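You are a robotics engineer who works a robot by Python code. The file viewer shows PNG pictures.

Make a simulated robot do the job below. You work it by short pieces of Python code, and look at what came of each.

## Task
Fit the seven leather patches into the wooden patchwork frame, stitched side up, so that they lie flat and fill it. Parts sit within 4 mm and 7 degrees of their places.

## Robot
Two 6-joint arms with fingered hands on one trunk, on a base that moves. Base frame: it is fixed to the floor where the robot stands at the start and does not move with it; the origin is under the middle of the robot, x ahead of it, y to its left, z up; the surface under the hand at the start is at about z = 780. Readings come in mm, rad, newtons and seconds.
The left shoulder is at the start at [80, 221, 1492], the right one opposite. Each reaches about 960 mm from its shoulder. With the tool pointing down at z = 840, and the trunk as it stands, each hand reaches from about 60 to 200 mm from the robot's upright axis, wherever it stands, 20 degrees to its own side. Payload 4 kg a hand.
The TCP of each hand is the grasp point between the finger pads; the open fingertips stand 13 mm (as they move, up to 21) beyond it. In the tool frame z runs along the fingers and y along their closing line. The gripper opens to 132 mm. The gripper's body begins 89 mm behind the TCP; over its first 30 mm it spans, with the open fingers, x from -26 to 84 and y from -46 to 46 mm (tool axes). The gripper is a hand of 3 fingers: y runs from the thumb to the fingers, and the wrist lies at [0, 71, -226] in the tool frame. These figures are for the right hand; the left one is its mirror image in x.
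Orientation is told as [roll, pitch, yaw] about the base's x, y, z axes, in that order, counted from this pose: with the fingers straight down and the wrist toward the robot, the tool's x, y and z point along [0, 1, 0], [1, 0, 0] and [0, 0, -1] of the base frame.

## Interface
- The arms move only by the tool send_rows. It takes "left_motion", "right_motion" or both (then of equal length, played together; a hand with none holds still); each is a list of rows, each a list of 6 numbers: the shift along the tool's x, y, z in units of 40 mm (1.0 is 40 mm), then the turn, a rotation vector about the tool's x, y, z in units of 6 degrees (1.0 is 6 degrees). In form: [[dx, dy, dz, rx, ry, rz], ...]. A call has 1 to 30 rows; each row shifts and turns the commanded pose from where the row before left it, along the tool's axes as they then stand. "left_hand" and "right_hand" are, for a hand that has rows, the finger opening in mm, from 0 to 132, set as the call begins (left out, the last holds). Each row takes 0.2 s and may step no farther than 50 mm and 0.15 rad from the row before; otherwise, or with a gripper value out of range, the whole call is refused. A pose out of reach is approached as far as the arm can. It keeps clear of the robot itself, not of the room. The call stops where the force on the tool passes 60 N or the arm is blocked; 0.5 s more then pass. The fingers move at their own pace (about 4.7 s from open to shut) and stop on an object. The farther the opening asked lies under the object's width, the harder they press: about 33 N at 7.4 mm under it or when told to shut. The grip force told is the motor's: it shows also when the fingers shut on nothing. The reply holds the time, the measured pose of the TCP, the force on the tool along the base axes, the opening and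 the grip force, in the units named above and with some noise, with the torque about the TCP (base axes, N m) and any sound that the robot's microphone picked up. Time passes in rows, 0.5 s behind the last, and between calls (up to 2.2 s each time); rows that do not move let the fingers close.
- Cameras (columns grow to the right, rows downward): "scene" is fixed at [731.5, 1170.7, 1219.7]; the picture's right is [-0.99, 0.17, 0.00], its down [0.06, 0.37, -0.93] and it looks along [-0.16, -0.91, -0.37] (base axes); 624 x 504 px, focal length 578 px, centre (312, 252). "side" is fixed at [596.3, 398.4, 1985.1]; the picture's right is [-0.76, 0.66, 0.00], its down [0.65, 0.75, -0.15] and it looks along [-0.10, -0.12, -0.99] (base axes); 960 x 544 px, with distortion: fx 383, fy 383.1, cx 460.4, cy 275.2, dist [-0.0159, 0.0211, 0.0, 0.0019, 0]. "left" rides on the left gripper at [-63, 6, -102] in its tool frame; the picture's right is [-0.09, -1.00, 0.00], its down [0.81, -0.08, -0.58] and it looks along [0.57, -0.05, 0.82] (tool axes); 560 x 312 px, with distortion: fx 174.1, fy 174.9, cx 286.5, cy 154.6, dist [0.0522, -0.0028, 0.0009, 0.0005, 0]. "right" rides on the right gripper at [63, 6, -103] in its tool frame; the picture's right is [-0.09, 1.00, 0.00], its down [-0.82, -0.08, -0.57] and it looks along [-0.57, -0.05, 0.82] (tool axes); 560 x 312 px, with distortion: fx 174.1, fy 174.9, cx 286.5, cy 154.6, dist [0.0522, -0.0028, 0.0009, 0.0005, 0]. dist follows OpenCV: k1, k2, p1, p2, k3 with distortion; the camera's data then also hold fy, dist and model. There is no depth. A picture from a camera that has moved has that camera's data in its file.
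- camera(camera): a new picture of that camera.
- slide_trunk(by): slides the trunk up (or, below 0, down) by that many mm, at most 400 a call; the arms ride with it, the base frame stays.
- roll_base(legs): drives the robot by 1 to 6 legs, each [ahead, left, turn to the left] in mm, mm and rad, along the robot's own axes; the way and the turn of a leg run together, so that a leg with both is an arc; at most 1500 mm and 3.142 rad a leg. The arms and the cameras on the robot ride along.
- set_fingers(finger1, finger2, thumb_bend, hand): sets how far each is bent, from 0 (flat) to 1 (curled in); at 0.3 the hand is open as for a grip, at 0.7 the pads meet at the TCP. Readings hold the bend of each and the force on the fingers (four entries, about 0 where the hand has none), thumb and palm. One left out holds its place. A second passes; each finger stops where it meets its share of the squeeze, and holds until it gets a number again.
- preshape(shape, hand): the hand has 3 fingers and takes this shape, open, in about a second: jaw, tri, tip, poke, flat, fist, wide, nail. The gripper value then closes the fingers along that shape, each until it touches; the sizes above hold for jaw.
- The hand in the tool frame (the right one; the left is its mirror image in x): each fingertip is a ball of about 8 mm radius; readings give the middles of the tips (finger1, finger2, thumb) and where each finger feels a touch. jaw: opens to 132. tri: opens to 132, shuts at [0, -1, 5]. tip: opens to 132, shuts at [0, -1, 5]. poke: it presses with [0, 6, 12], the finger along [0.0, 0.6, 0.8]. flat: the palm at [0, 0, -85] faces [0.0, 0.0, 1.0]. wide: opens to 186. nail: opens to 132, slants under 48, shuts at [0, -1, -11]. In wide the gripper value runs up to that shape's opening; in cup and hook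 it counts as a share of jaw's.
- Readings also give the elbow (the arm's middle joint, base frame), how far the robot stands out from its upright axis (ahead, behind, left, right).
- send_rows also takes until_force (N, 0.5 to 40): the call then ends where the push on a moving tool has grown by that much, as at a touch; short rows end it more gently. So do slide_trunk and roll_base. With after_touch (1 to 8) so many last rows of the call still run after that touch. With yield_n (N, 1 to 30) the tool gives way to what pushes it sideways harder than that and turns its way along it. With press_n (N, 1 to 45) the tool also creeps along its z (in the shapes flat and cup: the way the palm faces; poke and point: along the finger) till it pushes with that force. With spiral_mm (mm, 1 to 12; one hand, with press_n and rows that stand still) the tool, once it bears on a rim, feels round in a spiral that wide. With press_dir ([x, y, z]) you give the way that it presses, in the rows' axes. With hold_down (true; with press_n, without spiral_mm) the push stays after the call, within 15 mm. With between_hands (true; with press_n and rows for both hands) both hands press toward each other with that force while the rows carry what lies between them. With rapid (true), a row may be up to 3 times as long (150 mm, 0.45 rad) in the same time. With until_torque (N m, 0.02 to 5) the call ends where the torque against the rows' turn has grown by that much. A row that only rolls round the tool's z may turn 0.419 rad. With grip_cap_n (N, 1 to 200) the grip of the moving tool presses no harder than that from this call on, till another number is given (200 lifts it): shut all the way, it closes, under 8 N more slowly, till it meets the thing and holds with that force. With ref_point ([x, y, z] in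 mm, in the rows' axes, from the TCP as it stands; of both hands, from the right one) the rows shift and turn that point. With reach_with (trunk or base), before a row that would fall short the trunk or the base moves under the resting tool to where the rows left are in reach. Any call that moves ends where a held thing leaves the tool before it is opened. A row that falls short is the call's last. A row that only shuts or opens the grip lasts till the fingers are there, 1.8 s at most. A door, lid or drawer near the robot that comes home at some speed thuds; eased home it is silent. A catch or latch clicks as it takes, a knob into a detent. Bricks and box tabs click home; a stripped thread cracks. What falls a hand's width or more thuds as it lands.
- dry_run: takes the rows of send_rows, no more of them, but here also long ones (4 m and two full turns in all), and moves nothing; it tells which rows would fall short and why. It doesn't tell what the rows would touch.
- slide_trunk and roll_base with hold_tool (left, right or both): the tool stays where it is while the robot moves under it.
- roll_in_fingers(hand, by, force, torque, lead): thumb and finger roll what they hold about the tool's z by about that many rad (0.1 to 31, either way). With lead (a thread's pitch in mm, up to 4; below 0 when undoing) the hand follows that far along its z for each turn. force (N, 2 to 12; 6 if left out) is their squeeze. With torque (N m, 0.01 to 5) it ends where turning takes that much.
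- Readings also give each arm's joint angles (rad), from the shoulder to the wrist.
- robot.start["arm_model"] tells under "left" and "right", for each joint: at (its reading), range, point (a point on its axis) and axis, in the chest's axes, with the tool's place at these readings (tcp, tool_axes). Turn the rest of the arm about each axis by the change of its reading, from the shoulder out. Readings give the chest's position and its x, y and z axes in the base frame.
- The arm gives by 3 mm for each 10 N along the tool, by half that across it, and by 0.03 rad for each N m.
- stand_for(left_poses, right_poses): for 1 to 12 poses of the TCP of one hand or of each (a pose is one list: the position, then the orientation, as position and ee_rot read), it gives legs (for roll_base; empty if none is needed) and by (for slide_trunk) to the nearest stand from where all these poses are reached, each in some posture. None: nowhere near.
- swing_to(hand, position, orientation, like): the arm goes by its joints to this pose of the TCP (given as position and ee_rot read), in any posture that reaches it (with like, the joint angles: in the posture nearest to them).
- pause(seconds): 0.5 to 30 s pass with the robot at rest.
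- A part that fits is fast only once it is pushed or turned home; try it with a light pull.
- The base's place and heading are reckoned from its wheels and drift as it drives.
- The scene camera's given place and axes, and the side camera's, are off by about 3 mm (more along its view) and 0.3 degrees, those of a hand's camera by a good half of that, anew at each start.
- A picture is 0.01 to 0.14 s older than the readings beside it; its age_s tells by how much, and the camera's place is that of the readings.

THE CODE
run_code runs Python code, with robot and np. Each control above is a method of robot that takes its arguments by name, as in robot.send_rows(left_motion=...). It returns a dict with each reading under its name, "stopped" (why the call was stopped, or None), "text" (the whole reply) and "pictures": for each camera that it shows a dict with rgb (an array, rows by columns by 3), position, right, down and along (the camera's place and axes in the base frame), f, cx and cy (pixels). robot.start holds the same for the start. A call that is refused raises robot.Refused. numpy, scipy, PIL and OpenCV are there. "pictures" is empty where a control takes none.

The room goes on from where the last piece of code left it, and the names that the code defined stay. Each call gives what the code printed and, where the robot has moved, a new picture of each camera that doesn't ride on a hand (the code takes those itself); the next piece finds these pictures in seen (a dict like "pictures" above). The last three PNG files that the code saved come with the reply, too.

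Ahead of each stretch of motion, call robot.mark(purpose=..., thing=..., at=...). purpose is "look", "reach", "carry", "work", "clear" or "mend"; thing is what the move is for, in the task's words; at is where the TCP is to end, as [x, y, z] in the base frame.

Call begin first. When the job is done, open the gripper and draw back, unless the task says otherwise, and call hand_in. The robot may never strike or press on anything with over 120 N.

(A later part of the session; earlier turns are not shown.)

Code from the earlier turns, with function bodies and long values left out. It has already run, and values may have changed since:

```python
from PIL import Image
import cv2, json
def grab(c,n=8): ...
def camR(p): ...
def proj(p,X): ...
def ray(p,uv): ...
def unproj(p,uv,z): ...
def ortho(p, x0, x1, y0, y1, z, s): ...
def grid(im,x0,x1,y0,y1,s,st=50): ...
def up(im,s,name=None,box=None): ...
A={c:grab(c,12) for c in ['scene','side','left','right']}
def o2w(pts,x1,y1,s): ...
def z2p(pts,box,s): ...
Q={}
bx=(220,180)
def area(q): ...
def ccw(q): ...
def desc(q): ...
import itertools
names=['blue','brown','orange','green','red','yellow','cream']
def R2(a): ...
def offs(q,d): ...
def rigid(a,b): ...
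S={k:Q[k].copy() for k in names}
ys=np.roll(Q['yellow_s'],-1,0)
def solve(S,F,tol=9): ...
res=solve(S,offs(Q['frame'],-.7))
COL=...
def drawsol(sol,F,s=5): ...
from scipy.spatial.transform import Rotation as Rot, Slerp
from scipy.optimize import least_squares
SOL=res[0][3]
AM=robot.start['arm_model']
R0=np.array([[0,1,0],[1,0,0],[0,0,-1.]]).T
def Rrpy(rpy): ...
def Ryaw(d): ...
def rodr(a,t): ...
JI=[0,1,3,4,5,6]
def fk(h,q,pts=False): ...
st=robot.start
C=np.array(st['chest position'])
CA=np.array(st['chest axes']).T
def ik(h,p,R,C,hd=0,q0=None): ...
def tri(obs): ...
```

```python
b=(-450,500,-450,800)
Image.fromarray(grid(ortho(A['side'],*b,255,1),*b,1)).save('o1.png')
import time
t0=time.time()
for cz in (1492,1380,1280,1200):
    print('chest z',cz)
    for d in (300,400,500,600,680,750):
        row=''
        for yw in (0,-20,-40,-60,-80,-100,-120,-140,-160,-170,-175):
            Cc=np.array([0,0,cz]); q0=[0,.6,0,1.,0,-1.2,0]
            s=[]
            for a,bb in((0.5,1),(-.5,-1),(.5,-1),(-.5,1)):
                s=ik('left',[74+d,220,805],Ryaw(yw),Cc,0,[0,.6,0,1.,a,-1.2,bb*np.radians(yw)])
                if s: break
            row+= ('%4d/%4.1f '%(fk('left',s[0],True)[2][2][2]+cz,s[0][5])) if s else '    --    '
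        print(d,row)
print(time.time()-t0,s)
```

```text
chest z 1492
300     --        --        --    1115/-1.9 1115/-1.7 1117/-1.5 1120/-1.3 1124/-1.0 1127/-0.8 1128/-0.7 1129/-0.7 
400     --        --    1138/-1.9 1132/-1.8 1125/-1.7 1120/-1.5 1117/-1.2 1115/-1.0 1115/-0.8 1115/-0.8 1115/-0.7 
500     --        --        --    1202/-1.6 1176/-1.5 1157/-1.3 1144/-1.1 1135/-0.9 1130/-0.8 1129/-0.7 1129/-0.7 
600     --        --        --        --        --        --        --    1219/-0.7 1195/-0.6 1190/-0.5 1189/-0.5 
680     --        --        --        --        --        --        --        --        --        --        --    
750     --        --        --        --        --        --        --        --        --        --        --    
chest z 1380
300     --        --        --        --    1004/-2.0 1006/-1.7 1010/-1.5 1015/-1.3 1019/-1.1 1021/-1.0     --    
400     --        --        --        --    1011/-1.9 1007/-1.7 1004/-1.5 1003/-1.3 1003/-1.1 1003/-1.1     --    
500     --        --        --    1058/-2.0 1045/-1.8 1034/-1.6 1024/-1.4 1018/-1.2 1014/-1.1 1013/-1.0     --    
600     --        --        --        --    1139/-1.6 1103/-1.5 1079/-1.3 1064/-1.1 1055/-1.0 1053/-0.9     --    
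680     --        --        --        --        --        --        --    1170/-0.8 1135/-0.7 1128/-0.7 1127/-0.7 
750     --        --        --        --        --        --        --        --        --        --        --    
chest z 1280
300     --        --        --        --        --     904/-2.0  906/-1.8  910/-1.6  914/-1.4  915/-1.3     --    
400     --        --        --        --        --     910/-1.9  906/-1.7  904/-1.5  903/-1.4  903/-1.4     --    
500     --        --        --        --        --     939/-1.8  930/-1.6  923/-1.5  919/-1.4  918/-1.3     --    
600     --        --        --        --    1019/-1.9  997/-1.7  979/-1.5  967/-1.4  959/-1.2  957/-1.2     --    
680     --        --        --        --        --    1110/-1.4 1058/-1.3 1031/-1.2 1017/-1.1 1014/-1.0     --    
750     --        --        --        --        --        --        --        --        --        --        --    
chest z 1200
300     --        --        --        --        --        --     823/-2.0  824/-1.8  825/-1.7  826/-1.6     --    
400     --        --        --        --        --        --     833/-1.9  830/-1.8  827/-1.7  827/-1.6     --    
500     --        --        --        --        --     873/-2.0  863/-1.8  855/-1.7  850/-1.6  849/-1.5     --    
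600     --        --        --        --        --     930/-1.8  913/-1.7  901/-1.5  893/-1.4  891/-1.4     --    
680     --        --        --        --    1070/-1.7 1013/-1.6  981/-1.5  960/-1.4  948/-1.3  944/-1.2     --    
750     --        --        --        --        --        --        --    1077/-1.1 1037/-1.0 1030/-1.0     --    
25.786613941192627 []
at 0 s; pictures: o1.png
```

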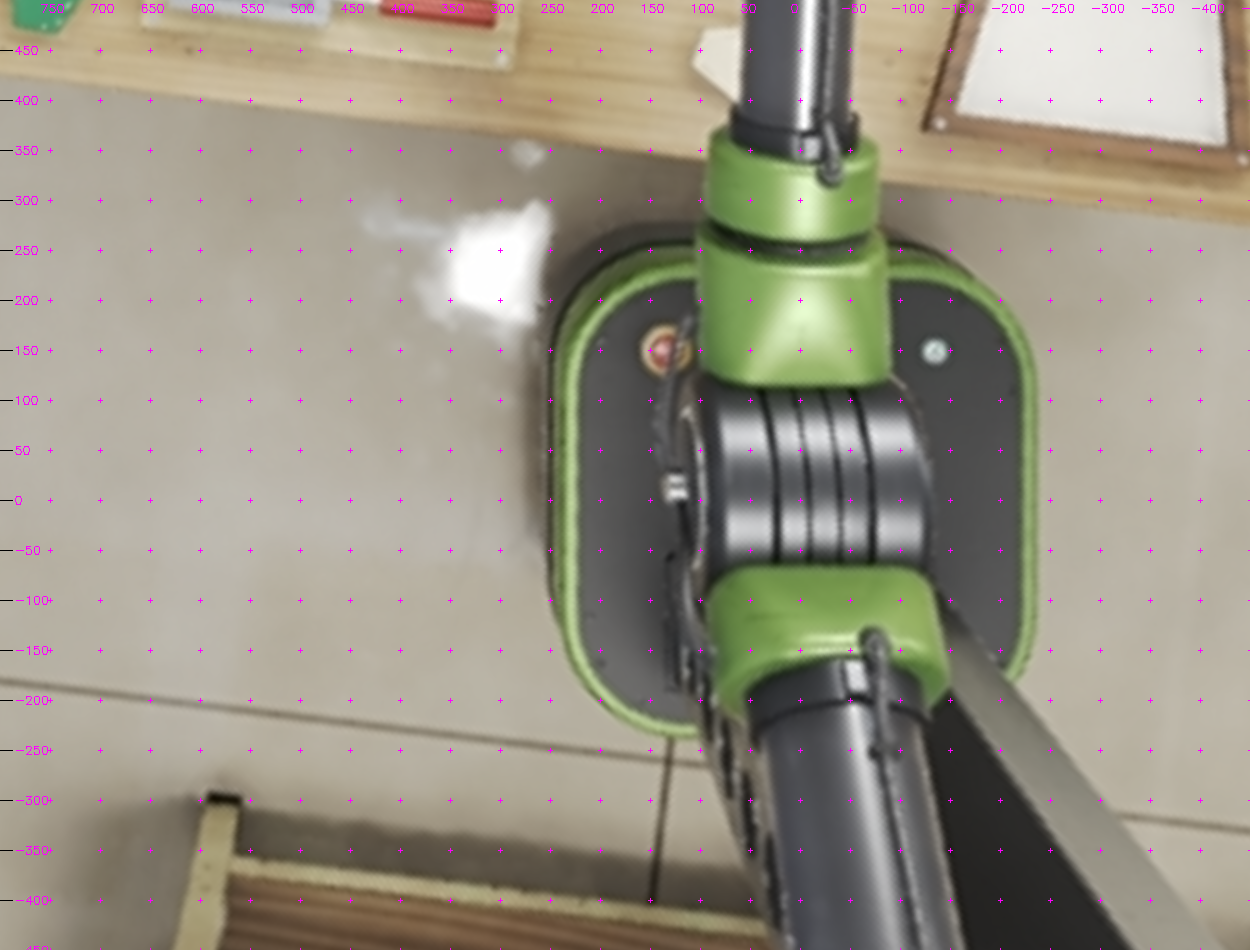

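```python
# simple analytic model: returns elbow, wrist, pan, elbow bend, roll5, bend6, roll7 (own sign convention)
L1=np.linalg.norm(np.subtract(AM['left']['point'][3],AM['left']['point'][1])); L2=np.linalg.norm(np.subtract(AM['left']['point'][5],AM['left']['point'][3]))
WT=np.array([0,70.7,-225.7]); AT=np.array([0,-0.6334,0.7738])
def aik(h,p,R,base,cz):
    bx,by,hd=base; sg=1 if h=='left' else -1
    sh=np.r_[np.array([bx,by])+R2(hd)@[80,221*sg],cz]
    w=np.array(p)+R@WT; v=w-sh; r=np.hypot(v[0],v[1]); D=np.linalg.norm(v)
    if D>L1+L2-1: return None
    az=np.arctan2(v[1],v[0]); el=np.arctan2(v[2],r)
    a1=np.arccos(np.clip((L1*L1+D*D-L2*L2)/(2*L1*D),-1,1)); bend=np.pi-np.arccos(np.clip((L1*L1+L2*L2-D*D)/(2*L1*L2),-1,1))
    u=np.array([np.cos(az),np.sin(az),0]); z=np.array([0,0,1.]); n=np.cross(z,u)
    e=sh+L1*(np.cos(el-a1)*u+np.sin(el-a1)*z); f=(w-e)/L2; dn=np.cross(n,f)
    a=R@AT; q6=np.arccos(np.clip(a@f,-1,1)); q5=np.arctan2(a@n,a@dn)
    ax=np.cross(f,a); ax/=np.linalg.norm(ax); x=R[:,0]; q7=np.arctan2(np.cross(ax,x)@(-a),ax@x)
    q1=(az-hd+np.pi)%(2*np.pi)-np.pi; q2=el-a1+np.pi/2-0.105
    m=min(1.8675-abs(q1),q2+1.15,2.565-bend-.1,bend-.15,2.86-abs(q5),2.007-q6,3.0-abs(q7),q6-.15)
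    return dict(e=e,w=w,sh=sh,q=np.array([q1,q2,bend,q5,q6,q7]),m=m)
np.set_printoptions(precision=2)
for h in('left','right'): print(aik(h,st[h+'_position'],Rrpy(st[h+'_ee_rot']),(0,0,0),1492),st[h+'_joint angles'])
for cz in (1585,1540,1492,1420):
  for z in (803,860):
    print('chest',cz,'z',z)
    for d in (200,250,300,350,400,450,500,550,600,650):
        print(d,' '.join((lambda o:'%5.2f'%o['m'] if o else '  -- ')(aik('left',[80+d,221,z],Ryaw(yw),(0,0,0),cz)) for yw in (0,20,40,60,80,100,120,140,160,170,175)))
```

```text
{'e': array([ 339.83,  220.93, 1218.87]), 'w': array([ 683.47,  220.85, 1235.71]), 'sh': array([  80.,  221., 1492.]), 'q': array([-0.  ,  0.66,  0.86,  0.  ,  1.81, -0.  ]), 'm': np.float64(0.20028226459737075)} [0.0, 0.641, 0.0, 1.112, 0.0, -1.948, -0.002]
None [-0.318, 1.058, 0.0, 0.297, 0.223, -2.016, 0.344]
chest 1585 z 803
200  0.30  0.32  0.38  0.47  0.60  0.77  0.76  0.60  0.30  0.15  0.10
250  0.30  0.32  0.38  0.48  0.61  0.79  0.84  0.58  0.30  0.19  0.15
300  0.33  0.35  0.40  0.50  0.64  0.81  0.82  0.57  0.31  0.21  0.16
350  0.36  0.39  0.45  0.53  0.63  0.72  0.80  0.56  0.31  0.22  0.14
400   --    --  -0.02  0.22  0.38  0.51  0.62  0.53  0.30  0.22  0.13
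450   --    --    --    --    --   0.18  0.37  0.49  0.27  0.18  0.15
500   --    --    --    --    --    --    --   0.12  0.19  0.10  0.07
550   --    --    --    --    --    --    --    --    --    --    -- 
600   --    --    --    --    --    --    --    --    --    --    -- 
650   --    --    --    --    --    --    --    --    --    --    -- 
chest 1585 z 860
200  0.12  0.15  0.21  0.32  0.46  0.65  0.68  0.62  0.41  0.29  0.17
250  0.11  0.14  0.21  0.32  0.47  0.66  0.79  0.70  0.43  0.33  0.11
300  0.12  0.15  0.22  0.33  0.48  0.68  0.91  0.70  0.46  0.29  0.08
350  0.16  0.18  0.25  0.36  0.51  0.70  0.92  0.69  0.47  0.26  0.06
400  0.24  0.26  0.31  0.41  0.55  0.73  0.91  0.68  0.47  0.25  0.06
450   --   0.01  0.18  0.35  0.49  0.63  0.73  0.65  0.45  0.24  0.06
500   --    --    --    --   0.01  0.32  0.49  0.60  0.40  0.26  0.06
550   --    --    --    --    --    --  -0.03  0.27  0.32  0.25  0.09
600   --    --    --    --    --    --    --    --    --    --    -- 
650   --    --    --    --    --    --    --    --    --    --    -- 
chest 1540 z 803
200  0.16  0.18  0.24  0.35  0.49  0.67  0.69  0.64  0.39  0.26  0.18
250  0.15  0.17  0.24  0.35  0.50  0.69  0.81  0.67  0.41  0.30  0.12
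300  0.16  0.19  0.25  0.36  0.51  0.71  0.92  0.67  0.43  0.31  0.09
350  0.21  0.23  0.29  0.39  0.54  0.73  0.91  0.66  0.44  0.28  0.07
400  0.29  0.31  0.36  0.45  0.58  0.76  0.86  0.65  0.43  0.27  0.07
450   --    --  -0.02  0.24  0.41  0.56  0.67  0.62  0.41  0.27  0.07
500   --    --    --    --    --   0.20  0.40  0.53  0.36  0.29  0.08
550   --    --    --    --    --    --    --   0.14  0.27  0.19  0.13
600   --    --    --    --    --    --    --    --    --    --    -- 
650   --    --    --    --    --    --    --    --    --    --    -- 
chest 1540 z 860
200 -0.01  0.02  0.09  0.20  0.36  0.55  0.63  0.58  0.51  0.35  0.12
250 -0.02  0.00  0.08  0.20  0.36  0.56  0.75  0.70  0.54  0.27  0.07
300 -0.02  0.01  0.09  0.21  0.37  0.58  0.81  0.80  0.55  0.23  0.05
350  0.01  0.03  0.11  0.23  0.39  0.59  0.82  0.80  0.51  0.20  0.03
400  0.06  0.09  0.15  0.27  0.43  0.62  0.84  0.79  0.49  0.19  0.03
450  0.16  0.18  0.24  0.33  0.48  0.66  0.87  0.77  0.48  0.19  0.02
500   --    --   0.03  0.28  0.46  0.61  0.73  0.73  0.49  0.19  0.03
550   --    --    --    --    --   0.24  0.45  0.58  0.49  0.21  0.04
600   --    --    --    --    --    --    --   0.17  0.32  0.26  0.07
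650   --    --    --    --    --    --    --    --    --    --    -- 
chest 1492 z 803
200  0.02  0.04  0.11  0.22  0.38  0.57  0.64  0.58  0.49  0.37  0.12
250  0.00  0.03  0.10  0.22  0.38  0.58  0.76  0.71  0.52  0.29  0.08
300  0.01  0.04  0.11  0.23  0.40  0.60  0.83  0.78  0.55  0.24  0.05
350  0.04  0.06  0.14  0.25  0.42  0.61  0.84  0.78  0.53  0.21  0.04
400  0.09  0.12  0.18  0.30  0.45  0.64  0.86  0.77  0.50  0.20  0.03
450  0.21  0.22  0.27  0.36  0.50  0.68  0.89  0.74  0.50  0.19  0.03
500   --    --    --   0.19  0.40  0.56  0.69  0.70  0.51  0.20  0.03
550   --    --    --    --    --   0.15  0.39  0.53  0.46  0.22  0.04
600   --    --    --    --    --    --    --   0.05  0.24  0.27  0.08
650   --    --    --    --    --    --    --    --    --    --    -- 
chest 1492 z 860
200 -0.14 -0.12 -0.04  0.08  0.25  0.45  0.60  0.54  0.49  0.29  0.08
250 -0.16 -0.13 -0.05  0.08  0.25  0.46  0.70  0.67  0.54  0.22  0.04
300 -0.16 -0.13 -0.05  0.09  0.26  0.47  0.70  0.77  0.48  0.18  0.02
350 -0.14 -0.11 -0.03  0.11  0.28  0.48  0.71  0.87  0.44  0.16  0.01
400 -0.10 -0.07  0.01  0.14  0.31  0.51  0.73  0.86  0.42  0.15  0.01
450 -0.02  0.00  0.08  0.19  0.35  0.54  0.76  0.85  0.41  0.14  0.00
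500  0.12  0.13  0.18  0.28  0.42  0.60  0.80  0.85  0.41  0.15  0.00
550   --    --    --   0.11  0.37  0.55  0.69  0.79  0.43  0.15  0.01
600   --    --    --    --    --   0.04  0.35  0.51  0.47  0.18  0.02
650   --    --    --    --    --    --    --    --   0.18  0.22  0.05
chest 1420 z 803
200 -0.19 -0.16 -0.08  0.05  0.21  0.42  0.59  0.53  0.48  0.27  0.07
250 -0.21 -0.18 -0.09  0.04  0.22  0.43  0.67  0.63  0.52  0.21  0.04
300 -0.21 -0.17 -0.09  0.05  0.23  0.44  0.67  0.72  0.46  0.17  0.02
350 -0.18 -0.15 -0.07  0.07  0.24  0.45  0.68  0.83  0.42  0.15  0.01
400 -0.14 -0.11 -0.03  0.10  0.27  0.47  0.69  0.84  0.40  0.14 -0.00
450 -0.07 -0.05  0.03  0.15  0.32  0.51  0.72  0.83  0.39  0.13 -0.00
500  0.05  0.07  0.13  0.23  0.38  0.56  0.76  0.83  0.39  0.13 -0.00
550   --    --    --   0.25  0.45  0.62  0.75  0.84  0.41  0.14  0.00
600   --    --    --    --    --   0.21  0.44  0.58  0.44  0.16  0.01
650   --    --    --    --    --    --    --   0.12  0.30  0.21  0.03
chest 1420 z 860
200 -0.35 -0.32 -0.23 -0.10  0.08  0.29  0.42  0.39  0.37  0.22  0.04
250 -0.37 -0.34 -0.24 -0.10  0.08  0.30  0.50  0.46  0.44  0.16  0.01
300 -0.37 -0.34 -0.24 -0.09  0.09  0.31  0.54  0.56  0.39  0.13 -0.00
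350 -0.35 -0.32 -0.22 -0.07  0.11  0.32  0.55  0.66  0.36  0.12 -0.01
400 -0.31 -0.28 -0.18 -0.04  0.14  0.35  0.56  0.74  0.34  0.10 -0.02
450 -0.25 -0.22 -0.13  0.01  0.18  0.38  0.59  0.74  0.33  0.10 -0.02
500 -0.15 -0.12 -0.05  0.08  0.24  0.43  0.63  0.74  0.33  0.10 -0.02
550  0.02  0.04  0.08  0.18  0.32  0.50  0.69  0.76  0.34  0.10 -0.02
600   --    --    --    --   0.32  0.53  0.69  0.80  0.36  0.12 -0.01
650   --    --    --    --    --    --   0.31  0.49  0.40  0.14 -0.00
at 0 s; pictures: none, as the robot has not moved
```

```python
def aik(h,p,R,base,cz):
    bx,by,hd=base; sg=1 if h=='left' else -1
    sh=np.r_[np.array([bx,by])+R2(hd)@[80,221*sg],cz]
    w=np.array(p)+R@WT; v=w-sh; r=np.hypot(v[0],v[1])-2.5; dz=v[2]+4; D=np.hypot(r,dz)
    if D>L1+L2-.2: return None
    az=np.arctan2(v[1],v[0]); el=np.arctan2(dz,r)
    a1=np.arccos(min(1,(L1*L1+D*D-L2*L2)/(2*L1*D))); bend=np.pi-np.arccos(max(-1,(L1*L1+L2*L2-D*D)/(2*L1*L2)))
    u=np.array([np.cos(az),np.sin(az),0]); z=np.array([0,0,1.]); n=np.array([-u[1],u[0],0])
    e=sh+L1*(np.cos(el-a1)*u+np.sin(el-a1)*z); s=el-a1+bend+.1105; f=np.cos(s)*u+np.sin(s)*z; dn=np.sin(s)*u-np.cos(s)*z
    a=R@AT; q6=np.arccos(np.clip(a@f,-1,1)); q5=np.arctan2(a@n,a@dn)
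    ax=np.cos(q5)*n-np.sin(q5)*dn; x=R[:,0]; q7=np.arctan2(ax@(R@[0,-.7738,-.6334]),ax@x)
    q1=(az-hd+np.pi)%(2*np.pi)-np.pi; q2=el-a1+np.pi/2-0.105
    m=min(1.8675-abs(q1),q2+1.15,2.565-bend-.212,bend-.15,2.86-abs(q5),2.007-q6,3.0-abs(q7),q6-.15)
    return dict(e=e,w=w,sh=sh,q=np.array([q1*sg,q2,bend+.212,q5,-q6,q7]),m=m)
for h in('left','right'): print(aik(h,st[h+'_position'],Rrpy(st[h+'_ee_rot']),(0,0,0),1492),st[h+'_joint angles'])
def gyaw(q,e): d=q[(e+1)%4]-q[e]; return np.degrees(np.arctan2(-d[0],d[1]))
G={'blue':[0],'brown':[1,3],'orange':[2],'green':[2],'red':[1,2,0],'yellow':[1],'cream':[2]}
for k in G:
    for e in G[k]: print(k,e,round(gyaw(Q[k],e)),round(gyaw(SOL[k],e)))
def mg(h,p,yaw,base,cz,zs=(802,850)):
    R=Ryaw(yaw); m=9
    for z in zs:
        o=aik(h,[p[0],p[1],z],R,base,cz)
        if o is None: return -1,0
        m=min(m,o['m'])
    return m,o['q'][5]
hd=np.radians(-6.7)
for off in (0,120):
  for cz in (1560,1492,1420):
    print('off',off,'cz',cz)
    for h in('left','right'):
      for k in G:
        for e in G[k]:
            row=''
            for by in (-100,0,100,200,300,400,500):
                base=(off+.118*by,by,hd)
                a=mg(h,Q[k].mean(0),gyaw(Q[k],e),base,cz); b=mg(h,SOL[k].mean(0),gyaw(SOL[k],e),base,cz)
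                f=lambda a:('%+4.1f'%a[1] if a[0]>0.02 else ' .. ')
                row+=' | '+f(a)+' '+f(b)
            if h=='left' or k in('red','yellow','cream'): print('%-5s %-6s %d'%(h,k,e),row)
```

```text
|  ..   ..  |  ..   .. 
right red    2  |  ..   ..  |  ..   ..  |  ..  -0.8 |  ..  -1.0 |  ..  -1.2 |  ..  -1.4 |  ..  -1.6
right red    0  |  ..  +2.5 |  ..  +2.3 |  ..  +2.1 |  ..  +1.8 |  ..  +1.6 |  ..  +1.4 |  ..  +1.2
right yellow 1  | +0.8  ..  | +0.6  ..  |  ..   ..  |  ..   ..  |  ..   ..  |  ..   ..  |  ..   .. 
right cream  2  |  ..  -2.0 |  ..  -2.3 | +2.0 -2.6 | +1.9  ..  | +1.7 +2.8 | +1.5 +2.5 | +1.3 +2.2
off 0 cz 1492
left  blue   0  |  ..  +2.9 |  ..  +2.6 |  ..  +2.4 |  ..  +2.1 |  ..   ..  |  ..   ..  |  ..   .. 
left  brown  1  |  ..  +2.7 |  ..  +2.4 |  ..  +2.2 |  ..   ..  |  ..   ..  |  ..   ..  |  ..   .. 
left  brown  3  |  ..   ..  |  ..   ..  |  ..   ..  |  ..   ..  |  ..   ..  |  ..   ..  |  ..   .. 
left  orange 2  |  ..  +2.4 |  ..  +2.2 |  ..  +2.0 |  ..   ..  | +1.0  ..  | +0.9  ..  | +0.7  .. 
left  green  2  |  ..   ..  |  ..   ..  |  ..   ..  | +0.8  ..  |  ..   ..  |  ..   ..  |  ..   .. 
left  red    1  |  ..   ..  |  ..   ..  |  ..   ..  |  ..   ..  |  ..   ..  |  ..   ..  |  ..   .. 
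left  red    2  |  ..  -1.4 |  ..  -1.6 |  ..  -1.8 |  ..  -1.9 |  ..   ..  |  ..   ..  |  ..   .. 
left  red    0  |  ..  +1.7 |  ..  +1.5 |  ..  +1.3 |  ..   ..  |  ..   ..  |  ..   ..  |  ..   .. 
left  yellow 1  |  ..   ..  |  ..   ..  |  ..   ..  |  ..   ..  |  ..   ..  |  ..   ..  |  ..   .. 
left  cream  2  | +1.7 +2.7 | +1.5 +2.5 | +1.3 +2.2 | +1.2 +2.0 | +1.0  ..  |  ..   ..  |  ..   .. 
right red    1  |  ..   ..  |  ..  +0.7 |  ..   ..  |  ..   ..  |  ..   ..  |  ..   ..  |  ..   .. 
right red    2  |  ..   ..  |  ..  -0.8 |  ..  -1.0 |  ..  -1.2 |  ..  -1.4 |  ..  -1.5 |  ..  -1.7
right red    0  |  ..  +2.6 |  ..  +2.4 |  ..  +2.2 | +2.4 +2.0 |  ..  +1.7 |  ..  +1.5 |  ..  +1.4
right yellow 1  |  ..   ..  |  ..   ..  |  ..   ..  |  ..   ..  |  ..   ..  |  ..   ..  |  ..   .. 
right cream  2  |  ..  -2.2 | +2.3 -2.4 | +2.2 -2.7 | +2.0  ..  | +1.8 +2.9 | +1.6 +2.6 | +1.4 +2.3
off 0 cz 1420
left  blue   0  |  ..  +2.9 |  ..  +2.7 |  ..  +2.5 |  ..  +2.3 |  ..   ..  |  ..   ..  |  ..   .. 
left  brown  1  |  ..  +2.7 |  ..  +2.5 |  ..  +2.3 |  ..   ..  |  ..   ..  |  ..   ..  |  ..   .. 
left  brown  3  |  ..   ..  |  ..   ..  |  ..   ..  |  ..   ..  |  ..   ..  | -1.7  ..  | -1.9  .. 
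left  orange 2  |  ..  +2.5 |  ..  +2.3 |  ..  +2.2 | +1.3  ..  | +1.2  ..  |  ..   ..  |  ..   .. 
left  green  2  |  ..   ..  |  ..   ..  | +1.0  ..  |  ..   ..  |  ..   ..  |  ..   ..  |  ..   .. 
left  red    1  |  ..   ..  |  ..   ..  |  ..   ..  |  ..   ..  |  ..   ..  |  ..   ..  |  ..   .. 
left  red    2  |  ..  -1.6 |  ..  -1.7 |  ..  -1.9 |  ..  -2.0 |  ..  -2.0 |  ..   ..  |  ..   .. 
left  red    0  | +2.3 +1.8 |  ..  +1.6 |  ..  +1.4 |  ..  +1.2 |  ..   ..  |  ..   ..  |  ..   .. 
left  yellow 1  |  ..   ..  |  ..   ..  |  ..   ..  |  ..   ..  |  ..   ..  |  ..   ..  |  ..   .. 
left  cream  2  | +1.9 +2.8 | +1.7 +2.5 | +1.5 +2.3 |  ..  +2.2 |  ..   ..  | +0.9  ..  |  ..   .. 
right red    1  |  ..   ..  |  ..   ..  |  ..   ..  |  ..   ..  |  ..   ..  |  ..   ..  |  ..   .. 
right red    2  |  ..   ..  |  ..   ..  |  ..   ..  |  ..   ..  |  ..  -1.5 |  ..  -1.7 |  ..  -1.8
right red    0  |  ..  +2.7 | +3.0 +2.5 | +2.8 +2.3 | +2.6 +2.1 | +2.4 +1.9 | +2.1 +1.7 |  ..  +1.5
right yellow 1  |  ..   ..  |  ..   ..  |  ..   ..  |  ..   ..  |  ..   ..  |  ..   ..  |  ..   .. 
right cream  2  | +2.4 -2.3 | +2.4 -2.5 | +2.3 -2.7 | +2.1  ..  | +2.0 +2.9 | +1.8 +2.6 | +1.6 +2.4
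off 120 cz 1560
left  blue   0  |  ..  +2.7 |  ..  +2.3 |  ..  +2.1 |  ..  +1.9 |  ..   ..  |  ..   ..  |  ..   .. 
left  brown  1  |  ..  +2.4 |  ..  +2.1 |  ..  +1.9 |  ..   ..  |  ..   ..  |  ..   ..  |  ..   .. 
left  brown  3  |  ..  -0.5 |  ..   ..  |  ..   ..  |  ..   ..  |  ..   ..  | -1.5  ..  | -1.7  .. 
left  orange 2  |  ..  +2.1 |  ..  +1.9 |  ..  +1.7 | +1.2  ..  | +1.0  ..  | +0.8  ..  | +0.6  .. 
left  green  2  |  ..   ..  |  ..  -0.6 | +0.9  ..  | +0.8  ..  | +0.6  ..  |  ..   ..  |  ..   .. 
left  red    1  |  ..   ..  |  ..  -0.4 |  ..  -0.6 |  ..   ..  |  ..   ..  |  ..   ..  |  ..   .. 
left  red    2  |  ..  -1.4 |  ..  -1.6 |  ..  -1.8 |  ..  -1.9 |  ..   ..  |  ..   ..  |  ..   .. 
left  red    0  | +2.0 +1.4 |  ..  +1.2 |  ..  +1.0 |  ..   ..  |  ..   ..  |  ..   ..  |  ..   .. 
left  yellow 1  |  ..  -0.4 |  ..  -0.6 |  ..   ..  |  ..   ..  |  ..   ..  |  ..   ..  |  ..   .. 
left  cream  2  | +1.6 +2.4 | +1.3 +2.1 | +1.1 +1.9 | +0.9 +1.7 | +0.7  ..  |  ..   ..  |  ..   .. 
right red    1  |  ..   ..  |  ..  +0.7 |  ..  +0.5 |  ..   ..  |  ..   ..  |  ..   ..  |  ..  -0.6
right red    2  |  ..   ..  |  ..  -0.6 |  ..  -0.8 |  ..  -1.0 |  ..  -1.2 |  ..  -1.5 |  ..  -1.7
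right red    0  |  ..  +2.8 |  ..  +2.5 | +2.7 +2.1 | +2.4 +1.8 | +2.1 +1.5 |  ..  +1.3 |  ..  +1.1
right yellow 1  | +0.8  ..  | +0.5 +0.4 |  ..   ..  |  ..   ..  |  ..   ..  |  ..  -0.5 |  ..   .. 
right cream  2  |  ..  -1.9 | +2.4 -2.1 | +2.3 -2.4 | +2.0  ..  | +1.7 +2.5 | +1.4 +2.2 | +1.2 +2.0
off 120 cz 1492
left  blue   0  |  ..  +2.7 |  ..  +2.4 |  ..  +2.2 |  ..  +2.0 | +2.8  ..  | +2.6  ..  | +2.3  .. 
left  brown  1  |  ..  +2.5 |  ..  +2.3 |  ..  +2.1 | +1.5  ..  | +1.4  ..  | +1.2  ..  | +1.0  .. 
left  brown  3  |  ..   ..  |  ..   ..  |  ..   ..  | -1.3  ..  | -1.5  ..  | -1.7  ..  | -1.9  .. 
left  orange 2  |  ..  +2.2 |  ..  +2.0 | +1.4 +1.9 | +1.3  ..  | +1.2  ..  |  ..   ..  |  ..   .. 
left  green  2  |  ..   ..  |  ..   ..  | +1.1 -0.8 |  ..   ..  |  ..   ..  |  ..   ..  |  ..   .. 
left  red    1  |  ..   ..  |  ..   ..  |  ..   ..  |  ..  -0.8 |  ..   ..  |  ..   ..  |  ..   .. 
left  red    2  |  ..  -1.5 |  ..  -1.7 |  ..  -1.9 |  ..  -2.1 |  ..  -2.2 |  ..   ..  |  ..   .. 
left  red    0  | +2.2 +1.5 | +1.9 +1.3 |  ..  +1.2 |  ..  +1.0 |  ..   ..  |  ..   ..  |  ..   .. 
left  yellow 1  |  ..   ..  |  ..   ..  |  ..  -0.8 |  ..   ..  |  ..   ..  |  ..   ..  |  ..   .. 
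left  cream  2  | +1.7 +2.5 | +1.4 +2.2 | +1.2 +2.0 |  ..  +1.9 |  ..   ..  | +0.7  ..  |  ..   .. 
right red    1  |  ..  +1.0 |  ..   ..  | +0.9  ..  | +0.7  ..  |  ..   ..  |  ..   ..  |  ..   .. 
right red    2  |  ..   ..  |  ..   ..  |  ..   ..  | -0.7 -1.1 | -0.9 -1.4 |  ..  -1.6 |  ..  -1.9
right red    0  |  ..  +2.8 |  ..  +2.6 | +2.8 +2.3 | +2.5 +1.9 | +2.2 +1.6 | +2.0 +1.4 | +1.8 +1.2
right yellow 1  |  ..   ..  |  ..   ..  |  ..   ..  |  ..   ..  |  ..   ..  |  ..   ..  |  ..  -0.7
right cream  2  | +2.6 -2.0 | +2.5 -2.2 | +2.4 -2.5 | +2.1  ..  | +1.8 +2.6 | +1.5 +2.3 | +1.3 +2.1
off 120 cz 1420
left  blue   0  |  ..  +2.8 |  ..  +2.5 |  ..  +2.3 |  ..  +2.2 | +2.9 +2.0 | +2.7  ..  | +2.5  .. 
left  brown  1  |  ..  +2.6 |  ..  +2.4 | +1.7 +2.2 | +1.6 +2.0 | +1.5  ..  | +1.3  ..  | +1.2  .. 
left  brown  3  |  ..   ..  |  ..   ..  |  ..   ..  | -1.5  ..  | -1.6  ..  | -1.8  ..  | -2.0  .. 
left  orange 2  |  ..  +2.3 | +1.6 +2.1 | +1.5 +2.0 | +1.4 +1.9 |  ..   ..  |  ..   ..  |  ..   .. 
left  green  2  |  ..   ..  | +1.2  ..  |  ..   ..  |  ..  -0.9 |  ..   ..  |  ..   ..  |  ..   .. 
left  red    1  |  ..   ..  |  ..   ..  |  ..   ..  |  ..   ..  |  ..  -0.9 |  ..   ..  |  ..   .. 
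left  red    2  |  ..  -1.6 | -1.2 -1.9 |  ..  -2.1 |  ..  -2.2 |  ..  -2.3 |  ..  -2.3 |  ..   .. 
left  red    0  | +2.3 +1.6 | +2.1 +1.5 | +1.9  ..  |  ..   ..  |  ..  +0.9 |  ..   ..  |  ..   .. 
left  yellow 1  |  ..   ..  |  ..   ..  |  ..   ..  |  ..   ..  |  ..   ..  |  ..   ..  |  ..   .. 
left  cream  2  | +1.8 +2.6 | +1.6 +2.3 |  ..  +2.2 |  ..  +2.0 |  ..  +1.9 |  ..   ..  |  ..   .. 
right red    1  | +1.2  ..  | +1.1  ..  |  ..   ..  |  ..   ..  |  ..   ..  |  ..   ..  |  ..   .. 
right red    2  |  ..   ..  |  ..   ..  |  ..   ..  |  ..   ..  |  ..  -1.5 | -1.1 -1.8 | -1.2 -2.0
right red    0  |  ..  +2.9 |  ..  +2.7 | +2.8 +2.4 | +2.6 +2.0 | +2.4 +1.7 | +2.2 +1.5 | +2.0  .. 
right yellow 1  |  ..   ..  |  ..   ..  |  ..   ..  |  ..   ..  |  ..   ..  |  ..   ..  |  ..   .. 
right cream  2  | +2.7 -2.2 | +2.6 -2.3 | +2.5 -2.6 | +2.3  ..  | +2.0 +2.7 | +1.7 +2.4 | +1.4 +2.2
at 0 s; pictures: none, as the robot has not moved
```

```python
for h in('left','right'): print(aik(h,st[h+'_position'],Rrpy(st[h+'_ee_rot']),(0,0,0),1492)['q'],st[h+'_joint angles'])
from scipy.ndimage import map_coordinates, gaussian_filter1d
def ycc(im): 
    return np.stack([im@[.299,.587,.114],.5*(im@[-.169,-.331,.5]),.5*(im@[.5,-.419,-.081])],-1)
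def edgepts(p,P0,P1,w=2.5,trim=.12,sign=0,mask=None):
    if 'ycc' not in p: p['ycc']=ycc(p['rgb'].astype(float))
    im=p['ycc']; P0=np.array(P0,float);P1=np.array(P1,float)
    n=max(5,int(np.linalg.norm(proj(p,P0)-proj(p,P1))*(1-2*trim))); t=np.linspace(trim,1-trim,min(n,200))[:,None]
    X=P0+(P1-P0)*t; uv=proj(p,X); T=proj(p,X+(P1-P0)*.001)-uv; T/=np.linalg.norm(T,axis=1)[:,None]
    N=np.c_[T[:,1],-T[:,0]]; d=P1-P0; o=proj(p,X+np.array([d[1],-d[0],0])*.001)-uv; N*=np.sign((N*o).sum(1))[:,None]
    s=np.arange(-w-2,w+2.01,.1); out=[]
    for u,tt,nn in zip(uv,T,N):
        if not(4<u[0]<im.shape[1]-5 and 4<u[1]<im.shape[0]-5): continue
        if mask is not None and mask[int(round(u[1])),int(round(u[0]))]: continue
        pts=u+s[:,None,None]*nn+np.array([-1,0,1.])[None,:,None]*tt
        pr=np.stack([map_coordinates(im[...,c],[pts[...,1],pts[...,0]],order=1,mode='nearest').mean(1) for c in range(3)],-1)
        g=gaussian_filter1d(pr,5,axis=0,order=1)*10; m=np.linalg.norm(g,axis=1)
        if sign: m=np.maximum(sign*g[:,0],0)
        ok=np.where((np.abs(s)<=w)&(m>=np.roll(m,1))&(m>=np.roll(m,-1)))[0]
        if len(ok)==0: continue
        i=ok[np.argmax(m[ok]*np.exp(-.5*(s[ok]/w)**2))]
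        if m[i]>3: out.append(u+s[i]*nn)
    return np.array(out).reshape(-1,2)
def fitline(X):
    w=np.ones(len(X))
    for i in range(12):
        c=(X*w[:,None]).sum(0)/w.sum(); n=np.linalg.svd((X-c)*np.sqrt(w)[:,None],full_matrices=False)[2][1]; r=(X-c)@n
        sc=max(.1,1.5*np.median(np.abs(r))); w=1/(1+(r/(1.5*sc))**2)**2
    return n,n@c,sc
def fitquad(p,q,z,signs=None,mask=None,ws=(2.5,1.5),trim=.12,piece=True):
    q=q.copy()
    for w in ws:
        Ls=[];E=[]
        for i in range(4):
            a,b=np.r_[q[i],z],np.r_[q[(i+1)%4],z]; d=b-a; nn=np.array([d[1],-d[0],0])/np.linalg.norm(d)
            sg=0
            if signs is not None: sg=signs[i]
            elif piece:
                mid=(a+b)/2; T=proj(p,b)-proj(p,a); T/=np.linalg.norm(T); v=proj(p,mid-[0,0,7])-proj(p,mid)
                if nn@(p['position']-a)>0 and abs(T[0]*v[1]-T[1]*v[0])>1.2: sg=-1
            e=edgepts(p,a,b,w,trim,sg,mask); E.append(e)
            Ls.append(fitline(unproj(p,e,z)[:,:2]) if len(e)>=4 else (nn[:2],nn[:2]@q[i],9))
        q=np.array([np.linalg.solve([Ls[i-1][0],Ls[i][0]],[Ls[i-1][1],Ls[i][1]]) for i in range(4)])
    return q,E,[round(l[2],2) for l in Ls]
def overlay(p,items,s=6,pad=14,box=None):
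    al=np.vstack([proj(p,np.c_[q,np.full(4,z)] if q.shape[1]==2 else q) for q,z,E in items]); H,W=p['rgb'].shape[:2]
    if box is None: box=(max(0,int(al[:,0].min()-pad)),max(0,int(al[:,1].min()-pad)),min(W,int(al[:,0].max()+pad)),min(H,int(al[:,1].max()+pad)))
    im=up(p['rgb'],s,None,box); f=lambda uv:((uv-np.array(box[:2])+.5)*s-.5)
    for q,z,E in items:
        X=np.c_[q,np.full(4,z)] if q.shape[1]==2 else q
        for i in range(4):
            L=X[i]+(X[(i+1)%4]-X[i])*np.linspace(0,1,20)[:,None]
            cv2.polylines(im,[(f(proj(p,L))*16).astype(np.int32)],False,(0,255,255),1,cv2.LINE_AA,4)
        for e in (E or []):
            for u in f(e): cv2.circle(im,(int(round(u[0])),int(round(u[1]))),1,(255,0,255),-1)
    return im
def tile(ims,name,cols=4):
    h=max(i.shape[0] for i in ims); w=max(i.shape[1] for i in ims); rows=-(-len(ims)//cols); o=np.zeros((h*rows,w*min(cols,len(ims)),3),np.uint8)
    for k,i in enumerate(ims): o[k//cols*h:k//cols*h+i.shape[0],k%cols*w:k%cols*w+i.shape[1]]=i
    Image.fromarray(o).save(name)
np.set_printoptions(precision=1)
Q1={};ims=[]
for k,c in dict(blue='scene',brown='scene',orange='scene',green='scene',cream='scene',red='right',yellow='right').items():
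    q,E,sc=fitquad(A[c],Q[k],790,ws=(1.5,1.2)); Q1[k]=q; L,a,_=desc(q); print(k,q.mean(0),L,a,sc); ims.append(overlay(A[c],[(q,790,E)],7,6))
tile(ims,'o1.png')
mk=np.zeros((312,560),bool); mk[132:,:199]=True
q,E,sc=fitquad(A['right'],Q['frame'],792,signs=[1,-1,-1,1],mask=mk,ws=(1.5,1.2),trim=.05); Q1['frame']=q; print(q,desc(q),sc)
tile([overlay(A['right'],[(q,792,E)],10)],'o2.png')
```

```text
[-0.    0.65  1.1   0.   -1.93  0.  ] [0.0, 0.641, 0.0, 1.112, 0.0, -1.948, -0.002]
Traceback (most recent call last):
  File "code10", line 2, in <module>
    for h in('left','right'): print(aik(h,st[h+'_position'],Rrpy(st[h+'_ee_rot']),(0,0,0),1492)['q'],st[h+'_joint angles'])
                                    ~~~~~~~~~~~~~~~~~~~~~~~~~~~~~~~~~~~~~~~~~~~~~~~~~~~~~~~~~~~^^^^^
TypeError: 'NoneType' object is not subscriptable
at 0 s; pictures: none, as the robot has not moved
```

```python
L1+=1.2;L2+=1.2
for h in('left','right'): print(aik(h,st[h+'_position'],Rrpy(st[h+'_ee_rot']),(0,0,0),1492),st[h+'_joint angles'])
from scipy.ndimage import map_coordinates, gaussian_filter1d
def ycc(im): 
    return np.stack([im@[.299,.587,.114],.5*(im@[-.169,-.331,.5]),.5*(im@[.5,-.419,-.081])],-1)
def edgepts(p,P0,P1,w=2.5,trim=.12,sign=0,mask=None):
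    if 'ycc' not in p: p['ycc']=ycc(p['rgb'].astype(float))
    im=p['ycc']; P0=np.array(P0,float);P1=np.array(P1,float)
    n=max(5,int(np.linalg.norm(proj(p,P0)-proj(p,P1))*(1-2*trim))); t=np.linspace(trim,1-trim,min(n,200))[:,None]
    X=P0+(P1-P0)*t; uv=proj(p,X); T=proj(p,X+(P1-P0)*.001)-uv; T/=np.linalg.norm(T,axis=1)[:,None]
    N=np.c_[T[:,1],-T[:,0]]; d=P1-P0; o=proj(p,X+np.array([d[1],-d[0],0])*.001)-uv; N*=np.sign((N*o).sum(1))[:,None]
    s=np.arange(-w-2,w+2.01,.1); out=[]
    for u,tt,nn in zip(uv,T,N):
        if not(4<u[0]<im.shape[1]-5 and 4<u[1]<im.shape[0]-5): continue
        if mask is not None and mask[int(round(u[1])),int(round(u[0]))]: continue
        pts=u+s[:,None,None]*nn+np.array([-1,0,1.])[None,:,None]*tt
        pr=np.stack([map_coordinates(im[...,c],[pts[...,1],pts[...,0]],order=1,mode='nearest').mean(1) for c in range(3)],-1)
        g=gaussian_filter1d(pr,5,axis=0,order=1)*10; m=np.linalg.norm(g,axis=1)
        if sign: m=np.maximum(sign*g[:,0],0)
        ok=np.where((np.abs(s)<=w)&(m>=np.roll(m,1))&(m>=np.roll(m,-1)))[0]
        if len(ok)==0: continue
        i=ok[np.argmax(m[ok]*np.exp(-.5*(s[ok]/w)**2))]
        if m[i]>3: out.append(u+s[i]*nn)
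    return np.array(out).reshape(-1,2)
def fitline(X):
    w=np.ones(len(X))
    for i in range(12):
        c=(X*w[:,None]).sum(0)/w.sum(); n=np.linalg.svd((X-c)*np.sqrt(w)[:,None],full_matrices=False)[2][1]; r=(X-c)@n
        sc=max(.1,1.5*np.median(np.abs(r))); w=1/(1+(r/(1.5*sc))**2)**2
    return n,n@c,sc
def fitquad(p,q,z,signs=None,mask=None,ws=(2.5,1.5),trim=.12,piece=True):
    q=q.copy()
    for w in ws:
        Ls=[];E=[]
        for i in range(4):
            a,b=np.r_[q[i],z],np.r_[q[(i+1)%4],z]; d=b-a; nn=np.array([d[1],-d[0],0])/np.linalg.norm(d)
            sg=0
            if signs is not None: sg=signs[i]
            elif piece:
                mid=(a+b)/2; T=proj(p,b)-proj(p,a); T/=np.linalg.norm(T); v=proj(p,mid-[0,0,7])-proj(p,mid)
                if nn@(p['position']-a)>0 and abs(T[0]*v[1]-T[1]*v[0])>1.2: sg=-1
            e=edgepts(p,a,b,w,trim,sg,mask); E.append(e)
            Ls.append(fitline(unproj(p,e,z)[:,:2]) if len(e)>=4 else (nn[:2],nn[:2]@q[i],9))
        q=np.array([np.linalg.solve([Ls[i-1][0],Ls[i][0]],[Ls[i-1][1],Ls[i][1]]) for i in range(4)])
    return q,E,[round(float(l[2]),2) for l in Ls]
def overlay(p,items,s=6,pad=14,box=None):
    al=np.vstack([proj(p,np.c_[q,np.full(4,z)] if q.shape[1]==2 else q) for q,z,E in items]); H,W=p['rgb'].shape[:2]
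    if box is None: box=(max(0,int(al[:,0].min()-pad)),max(0,int(al[:,1].min()-pad)),min(W,int(al[:,0].max()+pad)),min(H,int(al[:,1].max()+pad)))
    im=up(p['rgb'],s,None,box); f=lambda uv:((uv-np.array(box[:2])+.5)*s-.5)
    for q,z,E in items:
        X=np.c_[q,np.full(4,z)] if q.shape[1]==2 else q
        for i in range(4):
            L=X[i]+(X[(i+1)%4]-X[i])*np.linspace(0,1,20)[:,None]
            cv2.polylines(im,[(f(proj(p,L))*16).astype(np.int32)],False,(0,255,255),1,cv2.LINE_AA,4)
        for e in (E or []):
            for u in f(e): cv2.circle(im,(int(round(u[0])),int(round(u[1]))),1,(255,0,255),-1)
    return im
def tile(ims,name,cols=4):
    h=max(i.shape[0] for i in ims); w=max(i.shape[1] for i in ims); rows=-(-len(ims)//cols); o=np.zeros((h*rows,w*min(cols,len(ims)),3),np.uint8)
    for k,i in enumerate(ims): o[k//cols*h:k//cols*h+i.shape[0],k%cols*w:k%cols*w+i.shape[1]]=i
    Image.fromarray(o).save(name)
np.set_printoptions(precision=1)
Q1={};ims=[]
for k,c in dict(blue='scene',brown='scene',orange='scene',green='scene',cream='scene',red='right',yellow='right').items():
    q,E,sc=fitquad(A[c],Q[k],790,ws=(1.5,1.2)); Q1[k]=q; L,a,_=desc(q); print(k,q.mean(0),L,a,sc); ims.append(overlay(A[c],[(q,790,E)],7,6))
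tile(ims,'o1.png')
mk=np.zeros((312,560),bool); mk[132:,:199]=True
q,E,sc=fitquad(A['right'],Q['frame'],792,signs=[1,-1,-1,1],mask=mk,ws=(1.5,1.2),trim=.05); Q1['frame']=q; print(q,desc(q),sc)
tile([overlay(A['right'],[(q,792,E)],10)],'o2.png')
```

```text
{'e': array([ 336.66,  220.93, 1214.25]), 'w': array([ 683.47,  220.85, 1235.71]), 'sh': array([  80.,  221., 1492.]), 'q': array([-0.  ,  0.64,  1.11,  0.  , -1.94,  0.  ]), 'm': np.float64(0.06494278078480065)} [0.0, 0.641, 0.0, 1.112, 0.0, -1.948, -0.002]
{'e': array([ 404.82, -114.22, 1330.42]), 'w': array([ 721.53,  -10.12, 1227.83]), 'sh': array([  80., -221., 1492.]), 'q': array([-0.32,  1.02,  0.36,  0.22, -2.04,  0.35]), 'm': np.float64(-0.036101451621049385)} [-0.318, 1.058, 0.0, 0.297, 0.223, -2.016, 0.344]
blue [864.2 589.5] [70.5 61.7 29.1 48.8] [ 83.5  54.4 122.2 100. ] [0.1, 0.22, 0.1, 0.1]
brown [760.9 593.7] [56.1 66.8 59.9 38.6] [107.5  77.1  74.8 100.6] [0.1, 0.31, 0.1, 0.1]
orange [632.4 628.7] [30.3 56.3 59.5 45.5] [104.8 107.3  63.2  84.7] [0.1, 0.2, 0.61, 0.1]
green [531.7 643.8] [29.5 56.  66.5 58.5] [105.2 112.7  71.5  70.7] [0.1, 0.26, 0.33, 0.21]
cream [485.7 168.2] [24.1 62.2 69.5 62.2] [105.2 117.7  66.4  70.8] [0.1, 0.1, 0.39, 0.1]
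red [690.4 -89.8] [65.5 45.8 58.4 23.6] [111.3  65.5  94.8  88.4] [1.46, 0.19, 0.1, 0.64]
yellow [ 460.2 -284.5] [56.5 79.3 60.9 28.1] [103.3  71.4  56.9 128.4] [0.24, 0.1, 0.51, 0.1]
[[ 430.1 -171.9]
 [ 544.6 -164.8]
 [ 562.8  -12.7]
 [ 454.    20.5]] (array([114.7, 153.2, 113.7, 193.9]), array([ 79.4, 100.3, 100.2,  80.1]), array([  3.5,  83.2, 163. , -97.1])) [0.35, 0.28, 0.21, 0.1]
at 0 s; pictures: o1.png, o2.png
```

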